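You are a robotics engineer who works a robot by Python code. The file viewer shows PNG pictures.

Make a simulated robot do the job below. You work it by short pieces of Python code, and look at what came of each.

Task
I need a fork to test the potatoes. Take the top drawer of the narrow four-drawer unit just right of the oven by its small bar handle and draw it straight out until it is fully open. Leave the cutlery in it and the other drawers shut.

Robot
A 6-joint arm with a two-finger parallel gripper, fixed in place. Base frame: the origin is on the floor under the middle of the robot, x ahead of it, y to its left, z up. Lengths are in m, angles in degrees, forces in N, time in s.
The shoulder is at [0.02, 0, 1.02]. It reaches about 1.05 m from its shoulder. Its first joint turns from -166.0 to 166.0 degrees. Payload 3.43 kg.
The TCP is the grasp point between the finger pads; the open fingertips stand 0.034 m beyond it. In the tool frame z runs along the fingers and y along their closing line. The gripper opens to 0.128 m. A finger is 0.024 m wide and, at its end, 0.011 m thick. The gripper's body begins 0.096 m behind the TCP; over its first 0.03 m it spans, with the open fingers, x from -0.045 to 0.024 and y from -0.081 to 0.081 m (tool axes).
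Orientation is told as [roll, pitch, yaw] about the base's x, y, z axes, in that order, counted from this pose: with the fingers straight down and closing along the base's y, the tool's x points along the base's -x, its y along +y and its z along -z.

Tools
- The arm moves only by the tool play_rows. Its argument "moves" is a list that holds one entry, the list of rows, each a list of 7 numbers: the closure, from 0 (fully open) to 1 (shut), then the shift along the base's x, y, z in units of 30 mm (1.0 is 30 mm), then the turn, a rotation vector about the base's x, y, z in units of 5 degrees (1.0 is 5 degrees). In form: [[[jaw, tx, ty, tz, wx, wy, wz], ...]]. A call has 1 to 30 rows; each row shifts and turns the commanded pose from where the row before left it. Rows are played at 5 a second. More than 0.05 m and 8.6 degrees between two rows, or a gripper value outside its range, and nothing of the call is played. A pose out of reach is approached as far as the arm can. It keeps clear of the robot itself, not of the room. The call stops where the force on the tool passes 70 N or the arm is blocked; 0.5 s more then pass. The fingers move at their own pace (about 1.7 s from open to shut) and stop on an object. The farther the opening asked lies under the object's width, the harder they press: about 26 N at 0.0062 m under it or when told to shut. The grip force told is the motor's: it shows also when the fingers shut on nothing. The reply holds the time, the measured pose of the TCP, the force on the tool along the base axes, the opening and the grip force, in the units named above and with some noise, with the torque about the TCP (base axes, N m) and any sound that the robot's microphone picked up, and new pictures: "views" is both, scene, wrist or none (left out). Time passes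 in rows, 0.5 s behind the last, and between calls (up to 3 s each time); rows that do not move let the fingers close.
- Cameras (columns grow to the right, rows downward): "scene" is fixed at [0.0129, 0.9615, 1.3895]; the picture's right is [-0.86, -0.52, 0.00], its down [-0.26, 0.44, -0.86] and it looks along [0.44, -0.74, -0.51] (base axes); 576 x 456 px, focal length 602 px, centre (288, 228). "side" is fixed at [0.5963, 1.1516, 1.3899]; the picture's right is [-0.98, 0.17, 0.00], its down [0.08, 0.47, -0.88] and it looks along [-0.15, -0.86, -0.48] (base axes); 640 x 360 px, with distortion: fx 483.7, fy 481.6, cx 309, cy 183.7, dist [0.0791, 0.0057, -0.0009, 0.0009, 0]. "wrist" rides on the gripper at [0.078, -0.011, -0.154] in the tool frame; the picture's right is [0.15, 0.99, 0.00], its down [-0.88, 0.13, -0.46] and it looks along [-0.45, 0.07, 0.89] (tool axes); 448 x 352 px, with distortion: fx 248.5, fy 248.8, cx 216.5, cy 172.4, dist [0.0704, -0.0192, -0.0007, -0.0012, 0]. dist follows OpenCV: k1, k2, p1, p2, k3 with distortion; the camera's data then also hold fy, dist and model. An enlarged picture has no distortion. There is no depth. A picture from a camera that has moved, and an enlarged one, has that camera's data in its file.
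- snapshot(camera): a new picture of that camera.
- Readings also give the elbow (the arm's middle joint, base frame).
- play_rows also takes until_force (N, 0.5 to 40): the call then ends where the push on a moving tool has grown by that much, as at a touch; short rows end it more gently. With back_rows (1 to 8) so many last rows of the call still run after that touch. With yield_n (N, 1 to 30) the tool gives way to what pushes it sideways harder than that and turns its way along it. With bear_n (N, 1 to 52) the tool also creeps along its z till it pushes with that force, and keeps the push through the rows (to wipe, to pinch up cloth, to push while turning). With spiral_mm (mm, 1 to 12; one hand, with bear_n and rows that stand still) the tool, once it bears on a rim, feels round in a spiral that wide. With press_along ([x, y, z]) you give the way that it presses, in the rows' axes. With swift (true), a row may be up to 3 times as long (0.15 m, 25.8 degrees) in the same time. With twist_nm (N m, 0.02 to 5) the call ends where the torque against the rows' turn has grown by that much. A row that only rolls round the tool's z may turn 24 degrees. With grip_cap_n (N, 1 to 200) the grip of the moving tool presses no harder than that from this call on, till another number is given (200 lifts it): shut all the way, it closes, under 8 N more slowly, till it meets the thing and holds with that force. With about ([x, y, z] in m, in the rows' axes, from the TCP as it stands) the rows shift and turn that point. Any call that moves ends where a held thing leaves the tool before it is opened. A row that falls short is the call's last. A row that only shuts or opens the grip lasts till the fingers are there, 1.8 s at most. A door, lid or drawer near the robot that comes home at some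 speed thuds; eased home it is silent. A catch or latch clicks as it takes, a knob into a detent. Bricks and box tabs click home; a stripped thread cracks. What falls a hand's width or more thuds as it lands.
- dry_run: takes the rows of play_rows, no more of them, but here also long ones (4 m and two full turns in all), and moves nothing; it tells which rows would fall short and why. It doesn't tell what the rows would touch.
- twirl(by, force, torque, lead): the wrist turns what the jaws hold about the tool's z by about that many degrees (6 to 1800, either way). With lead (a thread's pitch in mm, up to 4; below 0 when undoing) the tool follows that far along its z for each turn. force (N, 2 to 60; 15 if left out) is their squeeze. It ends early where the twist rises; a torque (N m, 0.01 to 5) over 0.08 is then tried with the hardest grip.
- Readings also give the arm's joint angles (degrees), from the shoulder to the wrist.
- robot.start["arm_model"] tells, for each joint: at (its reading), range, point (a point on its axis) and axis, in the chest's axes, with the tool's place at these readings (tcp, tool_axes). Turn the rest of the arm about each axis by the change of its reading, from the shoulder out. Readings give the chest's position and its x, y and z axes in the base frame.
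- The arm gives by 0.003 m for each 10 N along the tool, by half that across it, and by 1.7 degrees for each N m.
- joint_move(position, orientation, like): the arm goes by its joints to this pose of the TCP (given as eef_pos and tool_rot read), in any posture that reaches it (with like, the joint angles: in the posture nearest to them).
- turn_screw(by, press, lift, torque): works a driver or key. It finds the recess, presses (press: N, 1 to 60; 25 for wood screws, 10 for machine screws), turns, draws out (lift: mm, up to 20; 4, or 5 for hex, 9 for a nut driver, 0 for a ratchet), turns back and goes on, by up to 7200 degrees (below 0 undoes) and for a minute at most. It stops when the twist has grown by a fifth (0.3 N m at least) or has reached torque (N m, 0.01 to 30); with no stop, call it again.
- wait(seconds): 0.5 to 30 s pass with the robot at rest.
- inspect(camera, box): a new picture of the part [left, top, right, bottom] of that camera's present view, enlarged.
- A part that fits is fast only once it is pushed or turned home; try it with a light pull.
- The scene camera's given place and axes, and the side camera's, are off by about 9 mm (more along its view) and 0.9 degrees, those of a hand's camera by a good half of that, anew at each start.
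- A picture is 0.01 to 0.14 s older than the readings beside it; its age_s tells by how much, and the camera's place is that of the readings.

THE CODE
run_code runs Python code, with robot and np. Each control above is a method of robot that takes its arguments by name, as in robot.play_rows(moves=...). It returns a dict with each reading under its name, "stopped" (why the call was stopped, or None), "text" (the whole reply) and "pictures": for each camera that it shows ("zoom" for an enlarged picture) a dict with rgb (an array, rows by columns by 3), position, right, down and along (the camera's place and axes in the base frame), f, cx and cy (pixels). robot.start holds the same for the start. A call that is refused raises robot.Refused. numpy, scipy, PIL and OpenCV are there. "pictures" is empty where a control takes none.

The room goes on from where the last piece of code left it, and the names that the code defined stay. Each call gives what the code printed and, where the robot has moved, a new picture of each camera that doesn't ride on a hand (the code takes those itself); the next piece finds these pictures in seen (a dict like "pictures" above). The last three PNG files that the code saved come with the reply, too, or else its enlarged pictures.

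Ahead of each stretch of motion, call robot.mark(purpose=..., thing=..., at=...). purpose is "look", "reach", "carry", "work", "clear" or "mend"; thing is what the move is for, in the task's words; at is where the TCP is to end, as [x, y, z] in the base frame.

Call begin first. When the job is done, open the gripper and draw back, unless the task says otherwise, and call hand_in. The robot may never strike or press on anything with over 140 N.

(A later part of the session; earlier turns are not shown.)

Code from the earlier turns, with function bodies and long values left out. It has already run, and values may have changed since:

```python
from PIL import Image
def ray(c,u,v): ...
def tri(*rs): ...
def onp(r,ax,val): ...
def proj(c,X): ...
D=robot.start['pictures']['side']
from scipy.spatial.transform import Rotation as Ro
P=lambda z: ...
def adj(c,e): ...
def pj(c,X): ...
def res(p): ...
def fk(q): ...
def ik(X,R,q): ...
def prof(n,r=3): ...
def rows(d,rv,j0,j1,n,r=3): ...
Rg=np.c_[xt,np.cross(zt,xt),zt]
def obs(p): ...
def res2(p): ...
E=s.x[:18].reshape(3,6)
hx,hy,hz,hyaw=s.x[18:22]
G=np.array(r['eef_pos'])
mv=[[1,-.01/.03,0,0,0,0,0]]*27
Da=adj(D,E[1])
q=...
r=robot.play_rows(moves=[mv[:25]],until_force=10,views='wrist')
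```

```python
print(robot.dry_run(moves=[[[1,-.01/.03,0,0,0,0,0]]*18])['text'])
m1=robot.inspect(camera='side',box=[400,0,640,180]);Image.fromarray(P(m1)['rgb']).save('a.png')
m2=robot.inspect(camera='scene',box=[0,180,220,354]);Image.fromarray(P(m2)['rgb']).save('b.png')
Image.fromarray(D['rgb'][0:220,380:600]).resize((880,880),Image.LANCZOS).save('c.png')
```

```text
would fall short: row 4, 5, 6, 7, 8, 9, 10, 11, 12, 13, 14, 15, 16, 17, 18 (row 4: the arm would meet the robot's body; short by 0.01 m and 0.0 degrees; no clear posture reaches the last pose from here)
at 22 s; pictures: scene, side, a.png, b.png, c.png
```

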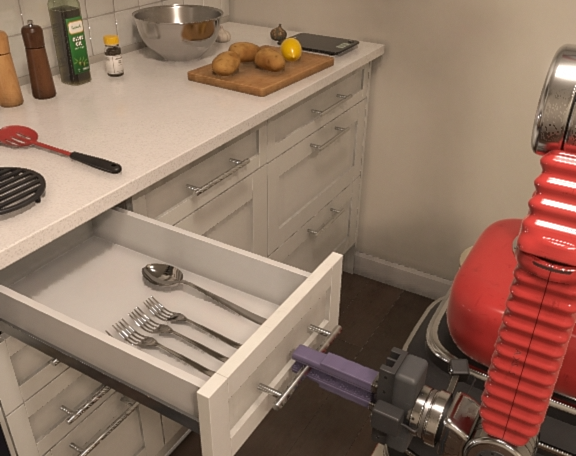

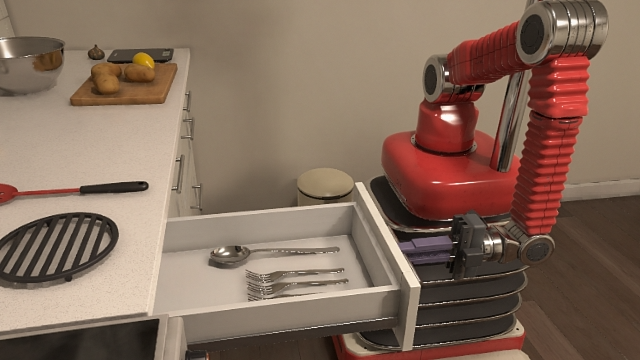

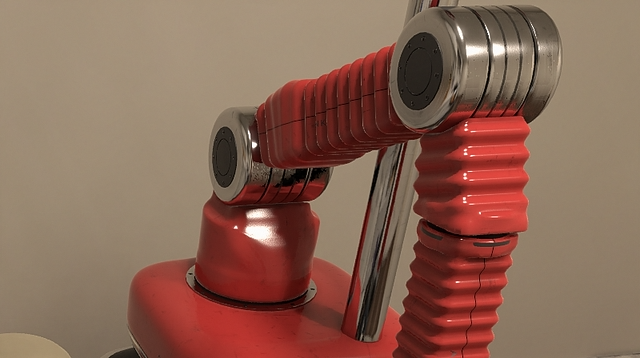

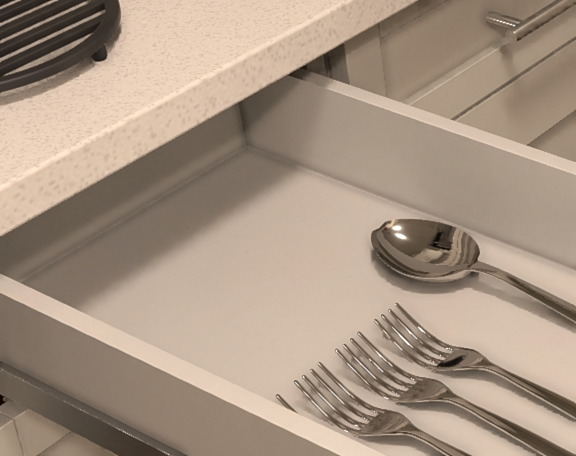

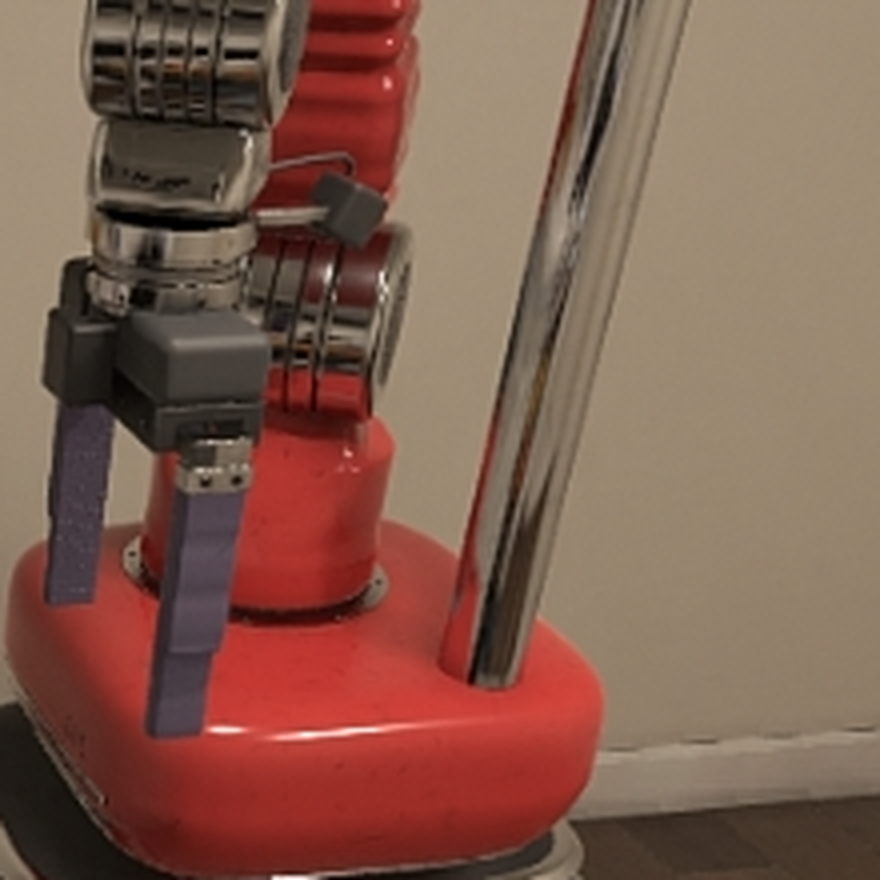

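```python
Am=adj(P(m2),E[0])
for yy in (.26,.27,.28):print('back corner',onp(ray(Am,246,147),1,yy))
robot.mark(purpose='work',thing='top drawer',at=[.2455,.417,.804])
r=robot.play_rows(moves=[[[1,-.025/7/.03,0,0,0,0,0]]*7],until_force=10,views='wrist');print(r['text'],r['stopped']);print('travel',G-np.array(r['eef_pos']))
Image.fromarray(r['pictures']['wrist']['rgb']).resize((896,704),Image.LANCZOS).save('w1.png')
```

```text
back corner [0.8747 0.26   0.7393]
back corner [0.8623 0.27   0.7485]
back corner [0.8499 0.28   0.7577]
t: 24.1
eef_pos: [0.246, 0.4176, 0.8048]
tool_rot: [-90.2, 0.0, 89.8]
ft_force: [2.2, -1.7, 0.0]
torque: [0.17, -0.05, -0.01]
width: 0.0117
gripper_force: 26.0
joint angles: [-93.5, 56.9, 0.0, 119.7, -86.3, 90.4, 86.6]
elbow: [-0.0007, 0.3539, 1.2043]
joints allow a turn about the tool's z of: [80.0, -250.0]
chest position: [-0.0006, 0.0011, 1.0185]
chest axes: [[1.0, 0.0, -0.0001], [0.0, 1.0, -0.0001], [0.0001, 0.0001, 1.0]] None
travel [ 0.4733 -0.0006  0.    ]
at 24 s; pictures: scene, side, w1.png
```

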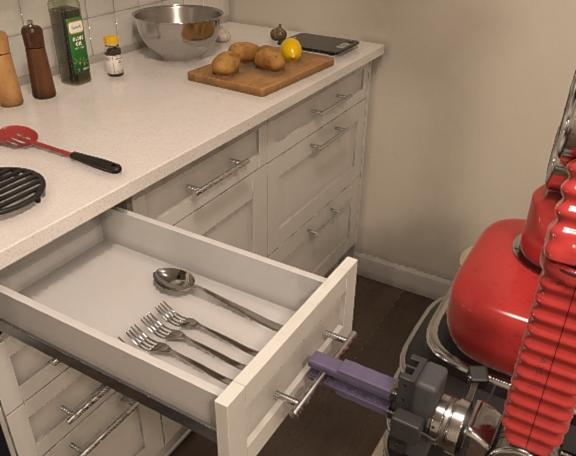

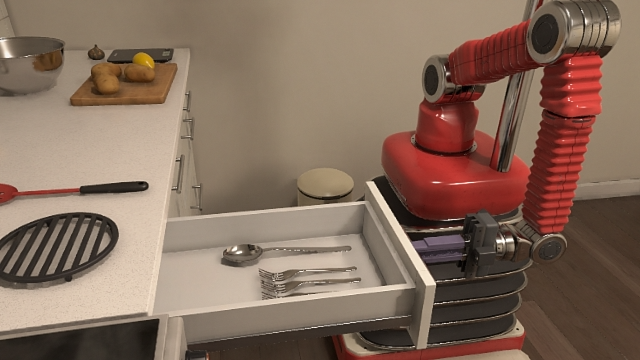

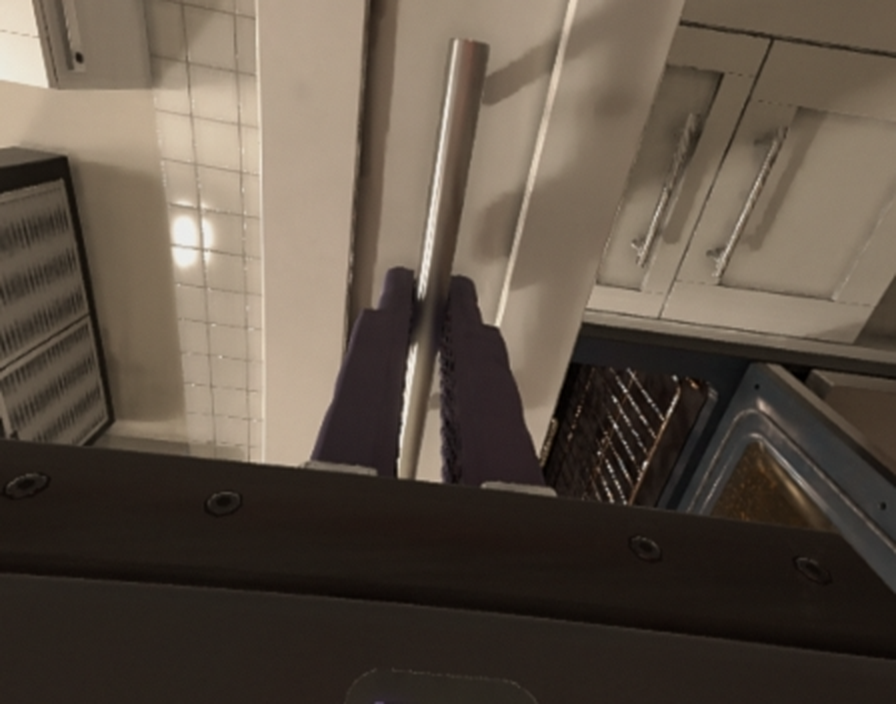

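```python
ab=[float(hx-G[0]),0,0]
th=np.array([0,2,5,8,11,14,17,20,23,26,28.5,31,33,35,37,38.5,40])
bx=-.255*(1-np.cos(np.radians(th)))
mv=[[1,float(dx/.03),0,0,0,float(dt/5),0] for dx,dt in zip(np.diff(bx),np.diff(th))]
B=np.array(r['eef_pos'])+ab;q=np.array(r['joint angles']);TT=[]
for t,x in zip(th,bx):
    Rt=Ro.from_rotvec([0,np.radians(t),0]).as_matrix();X=B+[x,0,0]-Rt@ab;TT.append(X)
    q,c=ik(X,Rt@Rg,q);print(t,X.round(4),q.round(1))
mv2=[[1,*map(float,d/.03),0,float(dt/5),0] for d,dt in zip(np.diff(TT,axis=0),np.diff(th))]
print(robot.dry_run(moves=[mv2])['text'])
```

```text
0.0 [0.246  0.4176 0.8048] [-93.4  57.   -0.  119.9 -86.6  90.2  86.9]
2.0 [0.2459 0.4176 0.8052] [-93.4  55.6   0.  120.7 -86.5  88.2  86.3]
5.0 [0.2451 0.4176 0.8058] [-93.4  53.5  -0.  121.7 -86.2  85.3  85.2]
8.0 [0.2436 0.4176 0.8064] [-93.3  51.5   0.  122.7 -85.8  82.4  84.1]
11.0 [0.2415 0.4176 0.807 ] [-93.3  49.5   0.  123.6 -85.3  79.5  82.9]
14.0 [0.2388 0.4176 0.8076] [-93.3  47.4  -0.  124.4 -84.7  76.6  81.6]
17.0 [0.2354 0.4176 0.8081] [-93.3  45.4  -0.  125.1 -83.9  73.8  80.2]
20.0 [0.2313 0.4176 0.8087] [-93.3  43.5  -0.  125.8 -82.9  71.   78.6]
23.0 [0.2266 0.4176 0.8092] [-93.3  41.5  -0.  126.4 -81.7  68.2  77. ]
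26.0 [0.2213 0.4176 0.8098] [-93.3  39.7   0.  126.9 -80.4  65.5  75.2]
28.5 [0.2165 0.4176 0.8102] [-93.2  38.1   0.  127.3 -79.2  63.3  73.7]
31.0 [0.2112 0.4176 0.8107] [-93.2  36.7   0.  127.6 -77.7  61.1  72. ]
33.0 [0.2067 0.4176 0.811 ] [-93.2  35.5  -0.  127.8 -76.5  59.4  70.6]
35.0 [0.2019 0.4176 0.8113] [-93.2  34.4  -0.  128.1 -75.2  57.8  69.1]
37.0 [0.1969 0.4176 0.8116] [-93.2  33.3  -0.  128.2 -73.8  56.1  67.6]
38.5 [0.193  0.4176 0.8119] [-93.1  32.5   0.  128.4 -72.6  55.   66.4]
40.0 [0.189  0.4176 0.8121] [-93.1  31.7   0.  128.5 -71.4  53.8  65.2]
every row is in reach
at 24 s; pictures: scene, side
```

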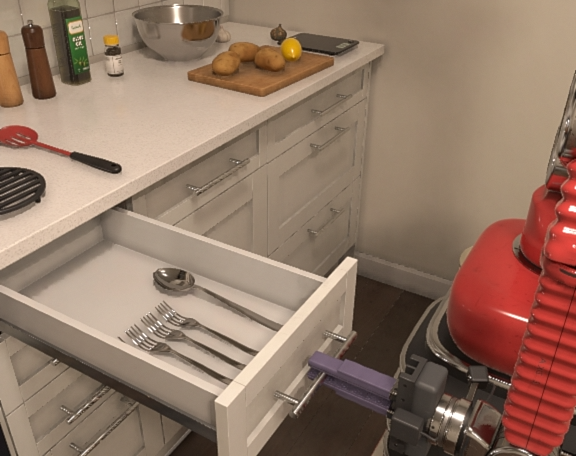

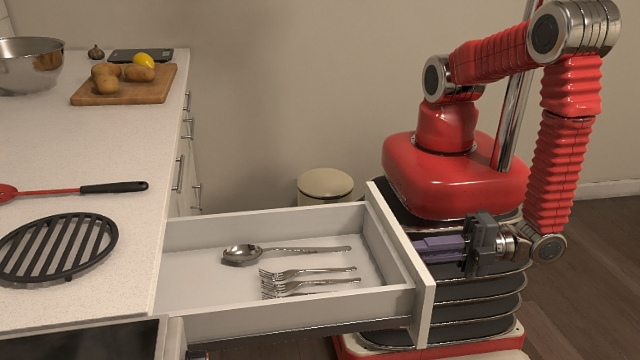

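```python
robot.mark(purpose='work',thing='top drawer',at=TT[-1].round(4).tolist())
r=robot.play_rows(moves=[mv],about=ab,until_force=12,views='wrist');print(r['text'],r['stopped']);print('travel',G-np.array(r['eef_pos']))
Image.fromarray(r['pictures']['wrist']['rgb']).resize((896,704),Image.LANCZOS).save('w1.png')
m1=robot.inspect(camera='side',box=[370,180,560,290]);Image.fromarray(P(m1)['rgb']).save('a.png')
m2=robot.inspect(camera='scene',box=[260,310,444,456]);Image.fromarray(P(m2)['rgb']).save('b.png')
```

```text
t: 25.8
eef_pos: [0.2444, 0.4172, 0.8074]
tool_rot: [-79.0, 0.0, 89.9]
ft_force: [1.3, -0.2, 1.1]
torque: [0.03, 0.07, 0.0]
width: 0.0118
gripper_force: 25.7
joint angles: [-93.1, 49.3, 0.0, 123.4, -85.4, 79.5, 82.6]
elbow: [-0.0001, 0.327, 1.2507]
joints allow a turn about the tool's z of: [90.0, -250.0]
chest position: [-0.0007, 0.0011, 1.0185]
chest axes: [[1.0, 0.0, -0.0001], [0.0, 1.0, -0.0001], [0.0001, 0.0001, 1.0]]
stopped in row 6: the force on the tool changed by as much as was asked; the commanded pose now lies on the row's line, as far along as the tool got stopped in row 6: the force on the tool changed by as much as was asked; the commanded pose now lies on the row's line, as far along as the tool got
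travel [ 0.4749 -0.0002 -0.0026]
at 26 s; pictures: scene, side, w1.png, a.png, b.png
```

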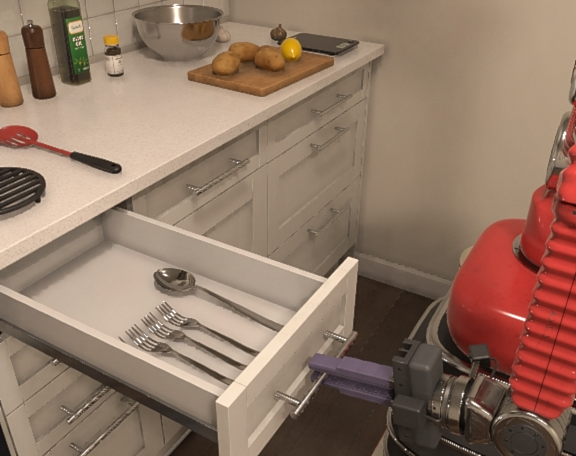

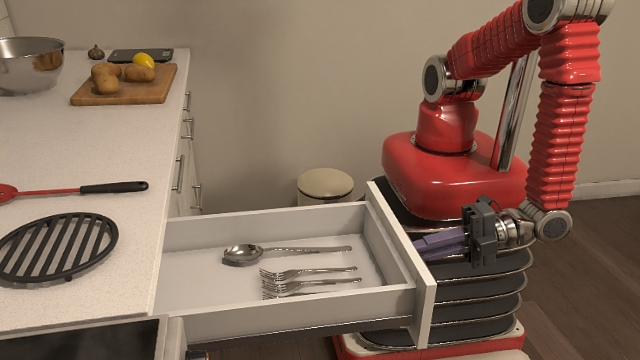

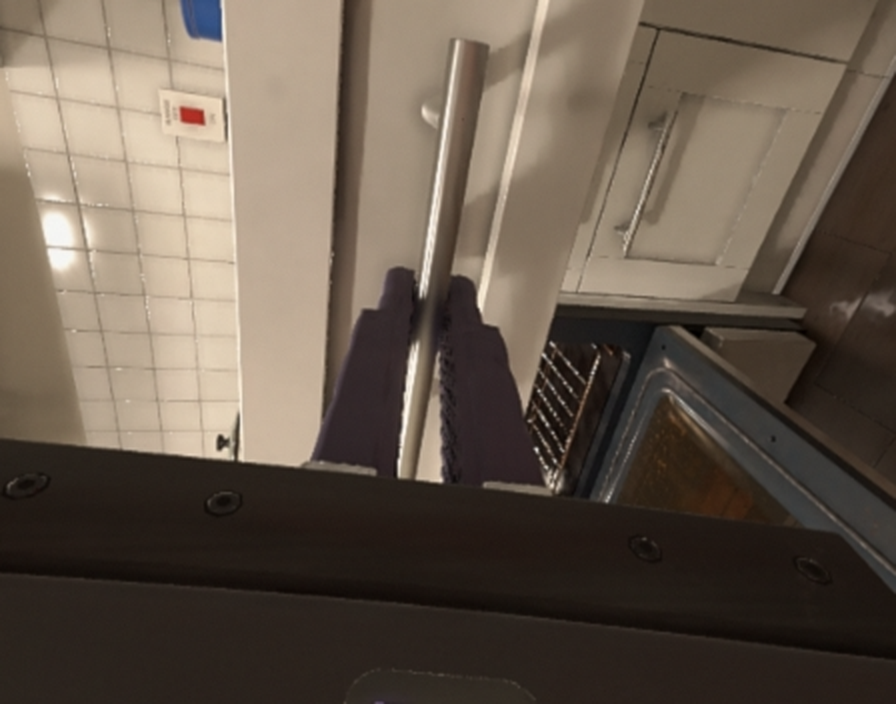

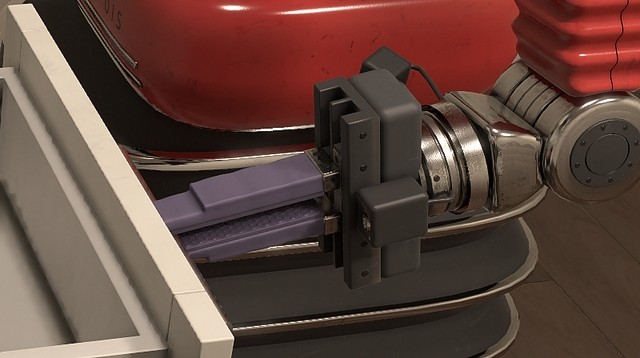

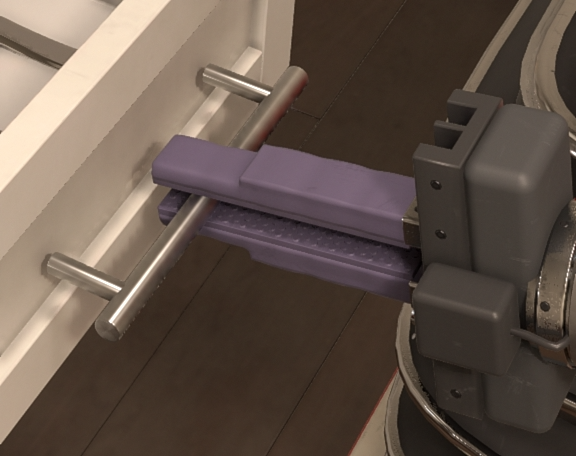

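```python
X1=np.array(r['eef_pos'])
mv=[[1,-.002/.03,0,0,0,0,0]]*4
d=robot.dry_run(moves=[mv]);print(d['text'])
if 'every row' in d['text']:
    robot.mark(purpose='work',thing='top drawer',at=(X1+[-.008,0,0]).tolist())
    r=robot.play_rows(moves=[mv],until_force=14,views='wrist');print(r['text']);print('moved',np.array(r['eef_pos'])-X1)
    Image.fromarray(r['pictures']['wrist']['rgb']).resize((896,704),Image.LANCZOS).save('w1.png')
    m3=robot.inspect(camera='scene',box=[260,310,444,456]);Image.fromarray(P(m3)['rgb']).save('b.png')
```

```text
every row is in reach
t: 27.1
eef_pos: [0.2446, 0.4172, 0.8074]
tool_rot: [-79.1, 0.0, 89.9]
ft_force: [1.1, -0.1, -0.3]
torque: [0.01, 0.0, -0.03]
width: 0.0118
gripper_force: 25.8
joint angles: [-93.1, 49.4, 0.0, 123.4, -85.4, 79.6, 82.6]
elbow: [0.0037, 0.3296, 1.2473]
joints allow a turn about the tool's z of: [90.0, -250.0]
chest position: [-0.0007, 0.0011, 1.0185]
chest axes: [[1.0, 0.0, -0.0001], [0.0, 1.0, -0.0001], [0.0001, 0.0001, 1.0]]
stopped in row 4: the force on the tool changed by as much as was asked; the commanded pose now lies on the row's line, as far along as the tool got
moved [0.0002 0.     0.    ]
at 27 s; pictures: scene, side, w1.png, b.png
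```

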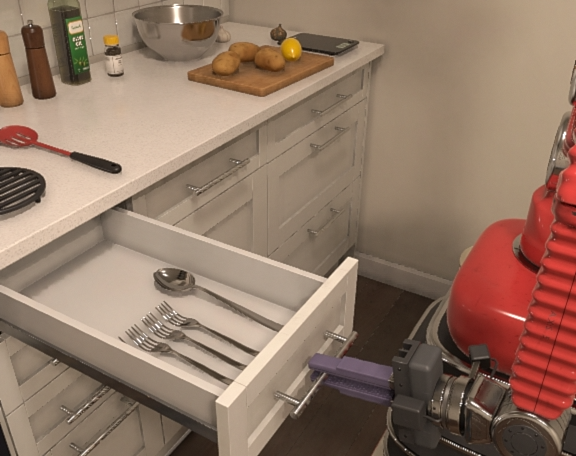

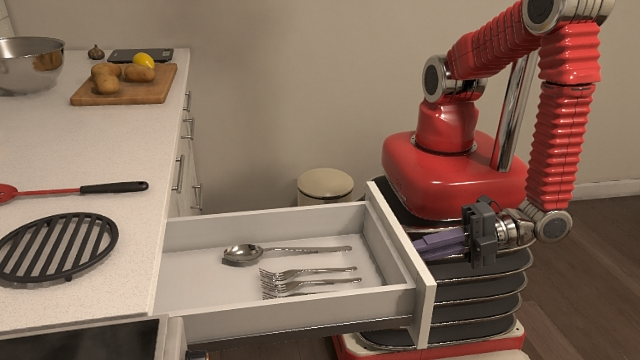

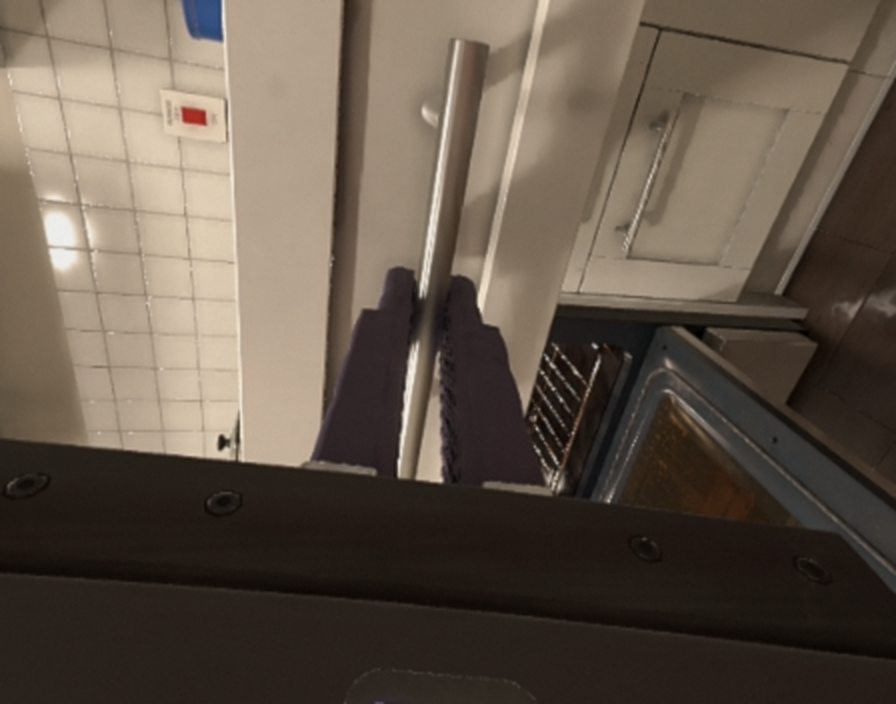

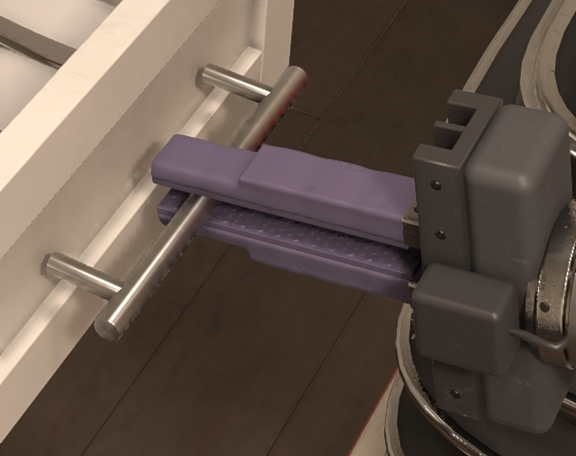

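```python
X1=np.array(r['eef_pos']);t0=90+r['tool_rot'][0]
ax=lambda t:np.array([np.cos(np.radians(t)),0,-np.sin(np.radians(t))])
up=lambda t:np.array([np.sin(np.radians(t)),0,np.cos(np.radians(t))])
B=X1+ab[0]*ax(t0);wx=(X1-.251*ax(t0))[0]
th=np.array([t0,13,16.5,20.5,24.5,28.5,32.5,36.5,40,43,46,48.5,50.5,52,52.6])
jaw=np.r_[[.72]*7,.62,.5,.38,.26,.14,.03,0,0]
TT=[B-((B[0]-wx)/np.cos(np.radians(t))-.251)*ax(t) for t in th]
q=np.array(r['joint angles'])
for t,X,j in zip(th,TT,jaw):
    q,c=ik(X,Ro.from_rotvec([0,np.radians(t),0]).as_matrix()@Rg,q)
    tip=X+.034*ax(t)+(.064*(1-j)+.011)*up(t)
    print(round(t,1),X.round(3),'gap to front',round(B[0]+.031-tip[0],3),q.round(0))
mv=[[.72,0,0,0,0,0,0]]+[[float(j),*map(float,d/.03),0,float(dt/5),0] for j,d,dt in zip(jaw[1:],np.diff(TT,axis=0),np.diff(th))]
print(robot.dry_run(moves=[mv])['text'])
```

```text
10.9 [0.245 0.417 0.807] gap to front 0.003 [-93.  49.   0. 124. -86.  80.  83.]
13.0 [0.243 0.417 0.808] gap to front 0.004 [-93.  48.  -0. 124. -85.  78.  82.]
16.5 [0.239 0.417 0.81 ] gap to front 0.007 [-93.  45.   0. 125. -84.  74.  80.]
20.5 [0.233 0.417 0.814] gap to front 0.012 [-93.  42.   0. 126. -83.  70.  78.]
24.5 [0.227 0.417 0.819] gap to front 0.017 [-93.  39.  -0. 127. -81.  67.  75.]
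28.5 [0.219 0.417 0.825] gap to front 0.024 [-93.  36.   0. 128. -79.  64.  72.]
32.5 [0.21  0.417 0.835] gap to front 0.033 [-93.  32.  -0. 128. -75.  60.  68.]
36.5 [0.2   0.417 0.847] gap to front 0.039 [-93.  28.  -0. 129. -72.  58.  63.]
40.0 [0.19  0.417 0.86 ] gap to front 0.043 [-93.  25.   0. 129. -67.  56.  58.]
43.0 [0.182 0.417 0.874] gap to front 0.046 [-93.  22.   0. 129. -63.  55.  53.]
46.0 [0.172 0.417 0.891] gap to front 0.049 [-93.  18.   0. 128. -59.  54.  48.]
48.5 [0.164 0.417 0.908] gap to front 0.05 [-93.  15.  -0. 128. -54.  55.  43.]
50.5 [0.158 0.417 0.924] gap to front 0.051 [-93.  13.  -0. 127. -51.  55.  39.]
52.0 [0.153 0.417 0.937] gap to front 0.054 [-93.  11.  -0. 126. -48.  56.  35.]
52.6 [0.151 0.417 0.943] gap to front 0.056 [-93.  10.   0. 126. -47.  56.  34.]
would fall short: row 8, 9, 10, 11, 12, 13, 14, 15 (row 8: the arm would meet the robot's body; short by 0.009 m and 2.0 degrees; no clear posture reaches the last pose from here; it does with the tool turned by [-8.0, 11.0, -6.0] degrees about the base axes)
at 27 s; pictures: scene, side
```

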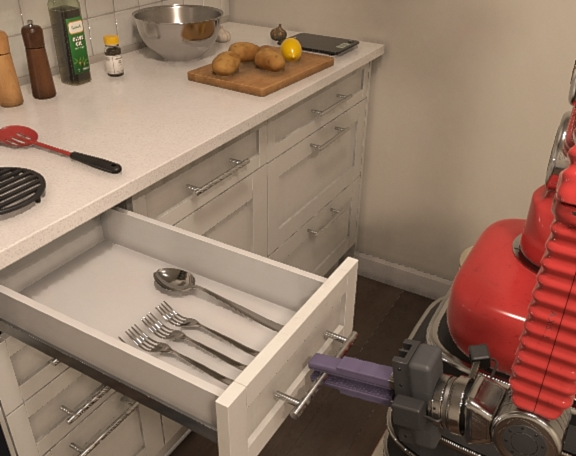

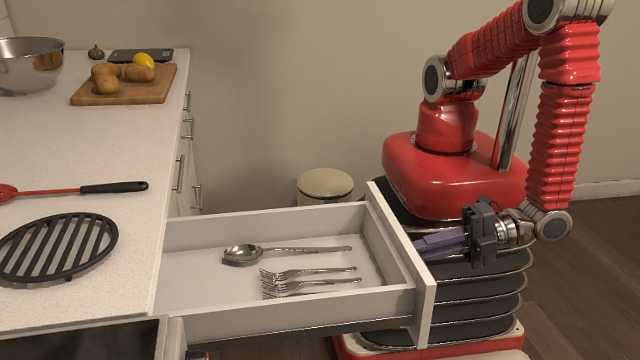

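```python
th=np.array([t0,13,16.5,20.5,24.5,28.5,32.5,36.5,40.5,44,47.5,50.5,53,55,56])
jaw=np.r_[[.75]*8,.64,.52,.39,.26,.13,0,0]
sft=np.clip((th-20)/36,0,1)**1.5
TT=[B-((B[0]-wx-.025*k)/np.cos(np.radians(t))-.251)*ax(t)+[0,.05*k,0] for t,k in zip(th,sft)]
q=np.array(r['joint angles'])
for t,X,j in zip(th,TT,jaw):
    q,c=ik(X,Ro.from_rotvec([0,np.radians(t),0]).as_matrix()@Rg,q)
    tip=X+.034*ax(t)+(.064*(1-j)+.011)*up(t)
    print(round(t,1),X.round(3),'gap to front',round(B[0]+.031-tip[0],3),round(tip[2],3),q.round(0))
mv=[[.75,0,0,0,0,0,0]]+[[float(j),*map(float,d/.03),0,float(dt/5),0] for j,d,dt in zip(jaw[1:],np.diff(TT,axis=0),np.diff(th))]
print(robot.dry_run(moves=[mv])['text'])
```

```text
10.9 [0.245 0.417 0.807] gap to front 0.004 0.827 [-93.  49.   0. 124. -86.  80.  83.]
13.0 [0.243 0.417 0.808] gap to front 0.005 0.827 [-93.  48.  -0. 124. -85.  78.  82.]
16.5 [0.239 0.417 0.81 ] gap to front 0.008 0.827 [-93.  45.   0. 125. -84.  74.  80.]
20.5 [0.233 0.417 0.814] gap to front 0.012 0.827 [-93.  42.  -0. 126. -83.  70.  78.]
24.5 [0.228 0.419 0.818] gap to front 0.017 0.829 [-93.  39.  -0. 127. -81.  67.  75.]
28.5 [0.222 0.423 0.824] gap to front 0.022 0.831 [-93.  36.  -0. 127. -79.  64.  71.]
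32.5 [0.215 0.427 0.831] gap to front 0.029 0.836 [-92.  33.   0. 127. -76.  60.  67.]
36.5 [0.208 0.433 0.841] gap to front 0.036 0.842 [-92.  30.  -0. 126. -72.  58.  62.]
40.5 [0.2   0.439 0.853] gap to front 0.039 0.857 [-91.  27.  -0. 125. -68.  55.  56.]
44.0 [0.192 0.444 0.867] gap to front 0.041 0.873 [-91.  25.   0. 124. -63.  54.  51.]
47.5 [0.184 0.451 0.883] gap to front 0.043 0.892 [-91.  22.  -0. 123. -58.  53.  44.]
50.5 [0.177 0.456 0.9  ] gap to front 0.043 0.911 [-90.  20.  -0. 121. -53.  53.  38.]
53.0 [0.171 0.461 0.918] gap to front 0.042 0.931 [-90.  18.  -0. 120. -48.  54.  33.]
55.0 [0.166 0.465 0.933] gap to front 0.04 0.949 [-90.  16.  -0. 118. -45.  55.  29.]
56.0 [0.163 0.467 0.942] gap to front 0.042 0.956 [-90.  15.  -0. 117. -43.  56.  27.]
would fall short: row 9, 10, 11, 12, 13, 14, 15 (row 9: the arm would meet the robot's body; short by 0.011 m and 3.0 degrees; another posture of the arm reaches the last pose)
at 27 s; pictures: scene, side
```

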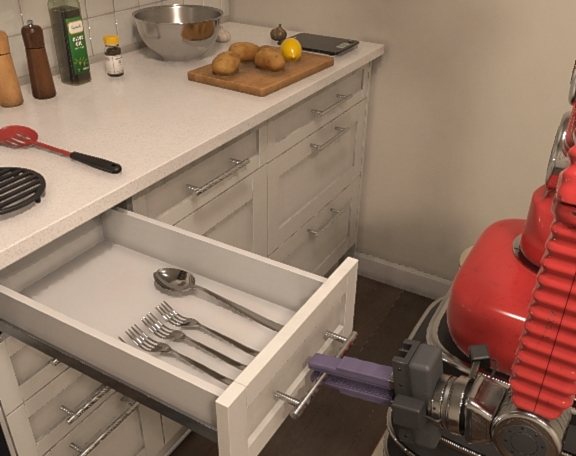

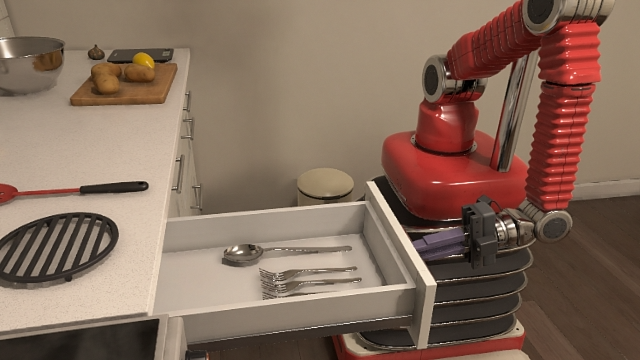

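```python
th=np.array([t0,13,16.5,21,26,31,36,41,46,51,56,60,63,64.5])
ph=np.array([t0,13,16.5,21,26,30,32,32.5,32.5,32.5,32.5,32.5,32.5,32.5]) # wrist's elevation as seen from the bar
jaw=np.r_[[.75]*8,.62,.47,.32,.17,.02,0]
k=np.clip((th-16)/25,0,1)
TT=[np.array([wx,B[1]+.02*kk,B[2]+(B[0]-wx)*np.tan(np.radians(p))])+.251*ax(t) for t,p,kk in zip(th,ph,k)]
q=np.array(r['joint angles'])
for t,X,j in zip(th,TT,jaw):
    q,c=ik(X,Ro.from_rotvec([0,np.radians(t),0]).as_matrix()@Rg,q)
    d=B-X;zz=d@ax(t);yy=abs(d@up(t));h=.064*(1-j)
    cl=np.hypot(max(0,zz-.034),max(0,h-yy,yy-h-.011))-.006
    print(round(t,1),X.round(3),'clear of bar',round(cl,3),q.round(0))
mv=[[.75,0,0,0,0,0,0]]+[[float(j),*map(float,d/.03),0,float(dt/5),0] for j,d,dt in zip(jaw[1:],np.diff(TT,axis=0),np.diff(th))]
print(robot.dry_run(moves=[mv])['text'])
```

```text
10.9 [0.245 0.417 0.807] clear of bar 0.01 [-93.  49.  -0. 124. -86.  80.  83.]
13.0 [0.243 0.417 0.808] clear of bar 0.01 [-93.  48.   0. 124. -85.  78.  82.]
16.5 [0.239 0.418 0.81 ] clear of bar 0.01 [-93.  45.  -0. 125. -84.  74.  80.]
21.0 [0.232 0.421 0.814] clear of bar 0.01 [-93.  42.   0. 126. -83.  70.  77.]
26.0 [0.224 0.425 0.821] clear of bar 0.01 [-93.  38.   0. 126. -80.  66.  73.]
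31.0 [0.213 0.429 0.825] clear of bar 0.01 [-93.  35.   0. 126. -77.  62.  69.]
36.0 [0.201 0.433 0.819] clear of bar 0.012 [-93.  34.   0. 126. -73.  58.  66.]
41.0 [0.188 0.437 0.805] clear of bar 0.019 [-93.  34.   0. 125. -70.  53.  63.]
46.0 [0.172 0.437 0.789] clear of bar 0.032 [-93.  34.   0. 125. -67.  49.  61.]
51.0 [0.156 0.437 0.774] clear of bar 0.046 [-93.  34.   0. 125. -64.  44.  59.]
56.0 [0.138 0.437 0.761] clear of bar 0.061 [-93.  34.   0. 125. -60.  40.  56.]
60.0 [0.124 0.437 0.752] clear of bar 0.071 [-93.  34.   0. 125. -56.  37.  53.]
63.0 [0.112 0.437 0.746] clear of bar 0.075 [-93.  34.   0. 125. -53.  35.  51.]
64.5 [0.106 0.437 0.743] clear of bar 0.081 [-93.  34.   0. 125. -51.  33.  49.]
every row is in reach
at 27 s; pictures: scene, side
```

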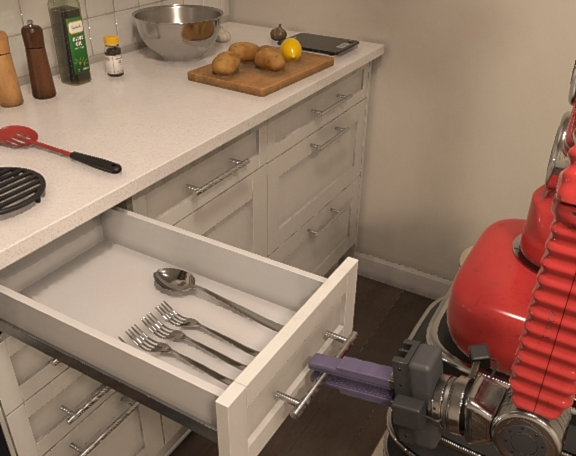

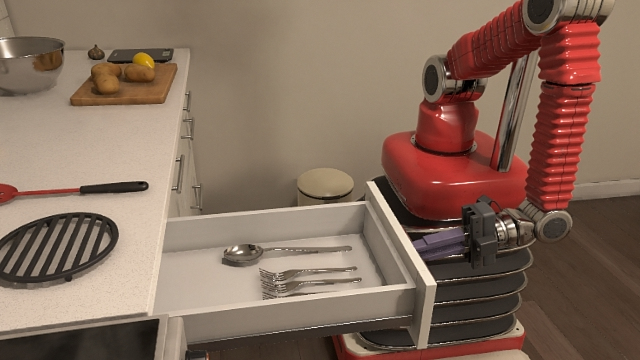

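```python
robot.mark(purpose='clear',thing='bar handle of the top drawer',at=TT[-1].round(4).tolist())
r=robot.play_rows(moves=[mv],views='wrist');print(r['text'])
Image.fromarray(r['pictures']['wrist']['rgb']).resize((896,704),Image.LANCZOS).save('w1.png')
m4=robot.inspect(camera='scene',box=[260,310,444,456]);Image.fromarray(P(m4)['rgb']).save('b.png')
m5=robot.inspect(camera='scene',box=[10,296,212,456]);Image.fromarray(P(m5)['rgb']).save('a.png')
```

```text
t: 31.2
eef_pos: [0.1042, 0.4395, 0.7416]
tool_rot: [-25.7, 0.2, 90.0]
ft_force: [0.4, -0.4, 0.2]
torque: [0.02, -0.03, 0.0]
width: 0.1279
gripper_force: 0.1
joint angles: [-93.1, 33.9, 0.0, 124.5, -50.5, 34.2, 48.6]
elbow: [0.0068, 0.2541, 1.3287]
joints allow a turn about the tool's z of: [120.0, -220.0]
chest position: [-0.0007, 0.0011, 1.0185]
chest axes: [[1.0, 0.0, 0.0], [0.0, 1.0, -0.0001], [0.0, 0.0001, 1.0]]
at 31 s; pictures: scene, side, w1.png, b.png, a.png
```

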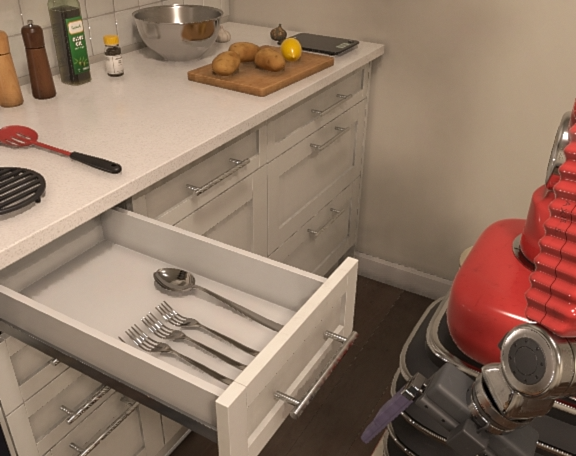

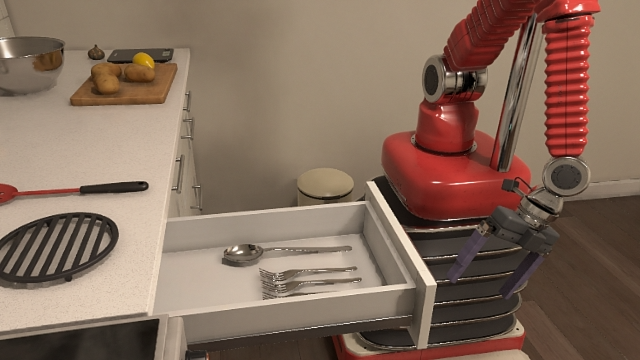

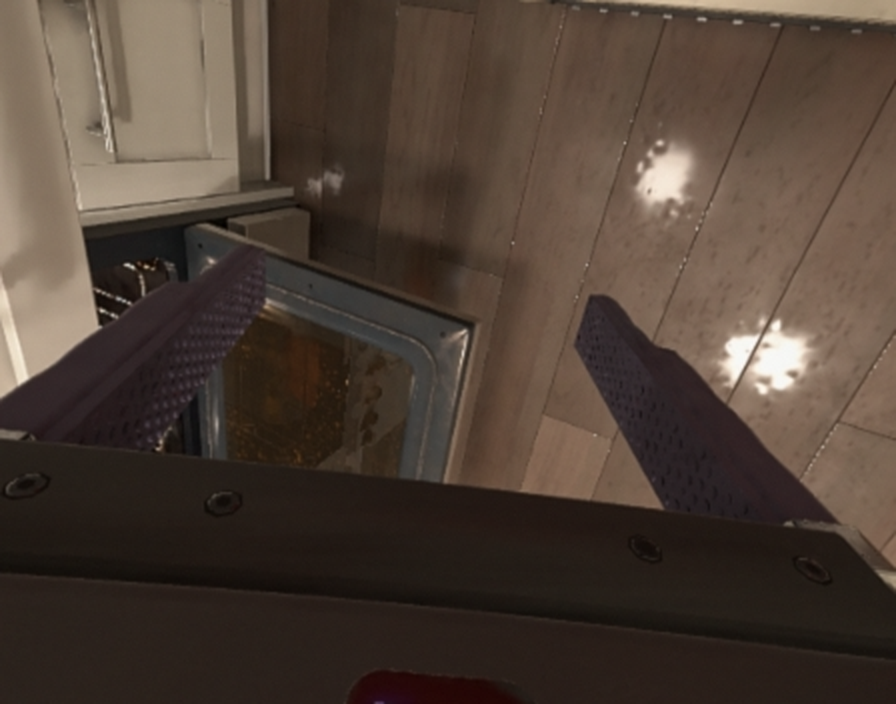

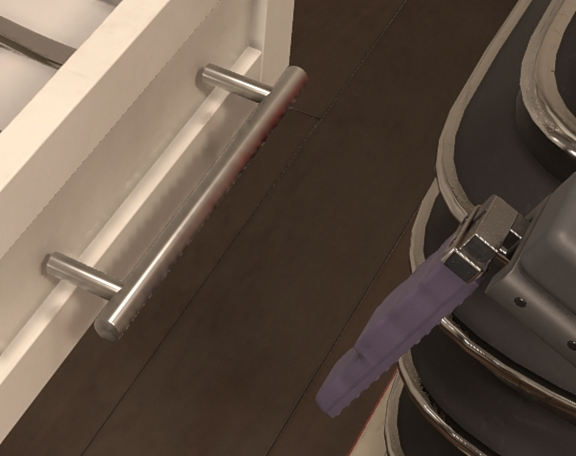

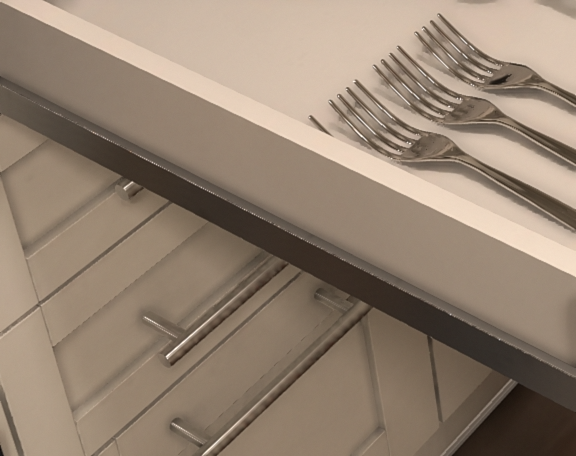

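Request:
hand_in()

```text
Handed in.
```

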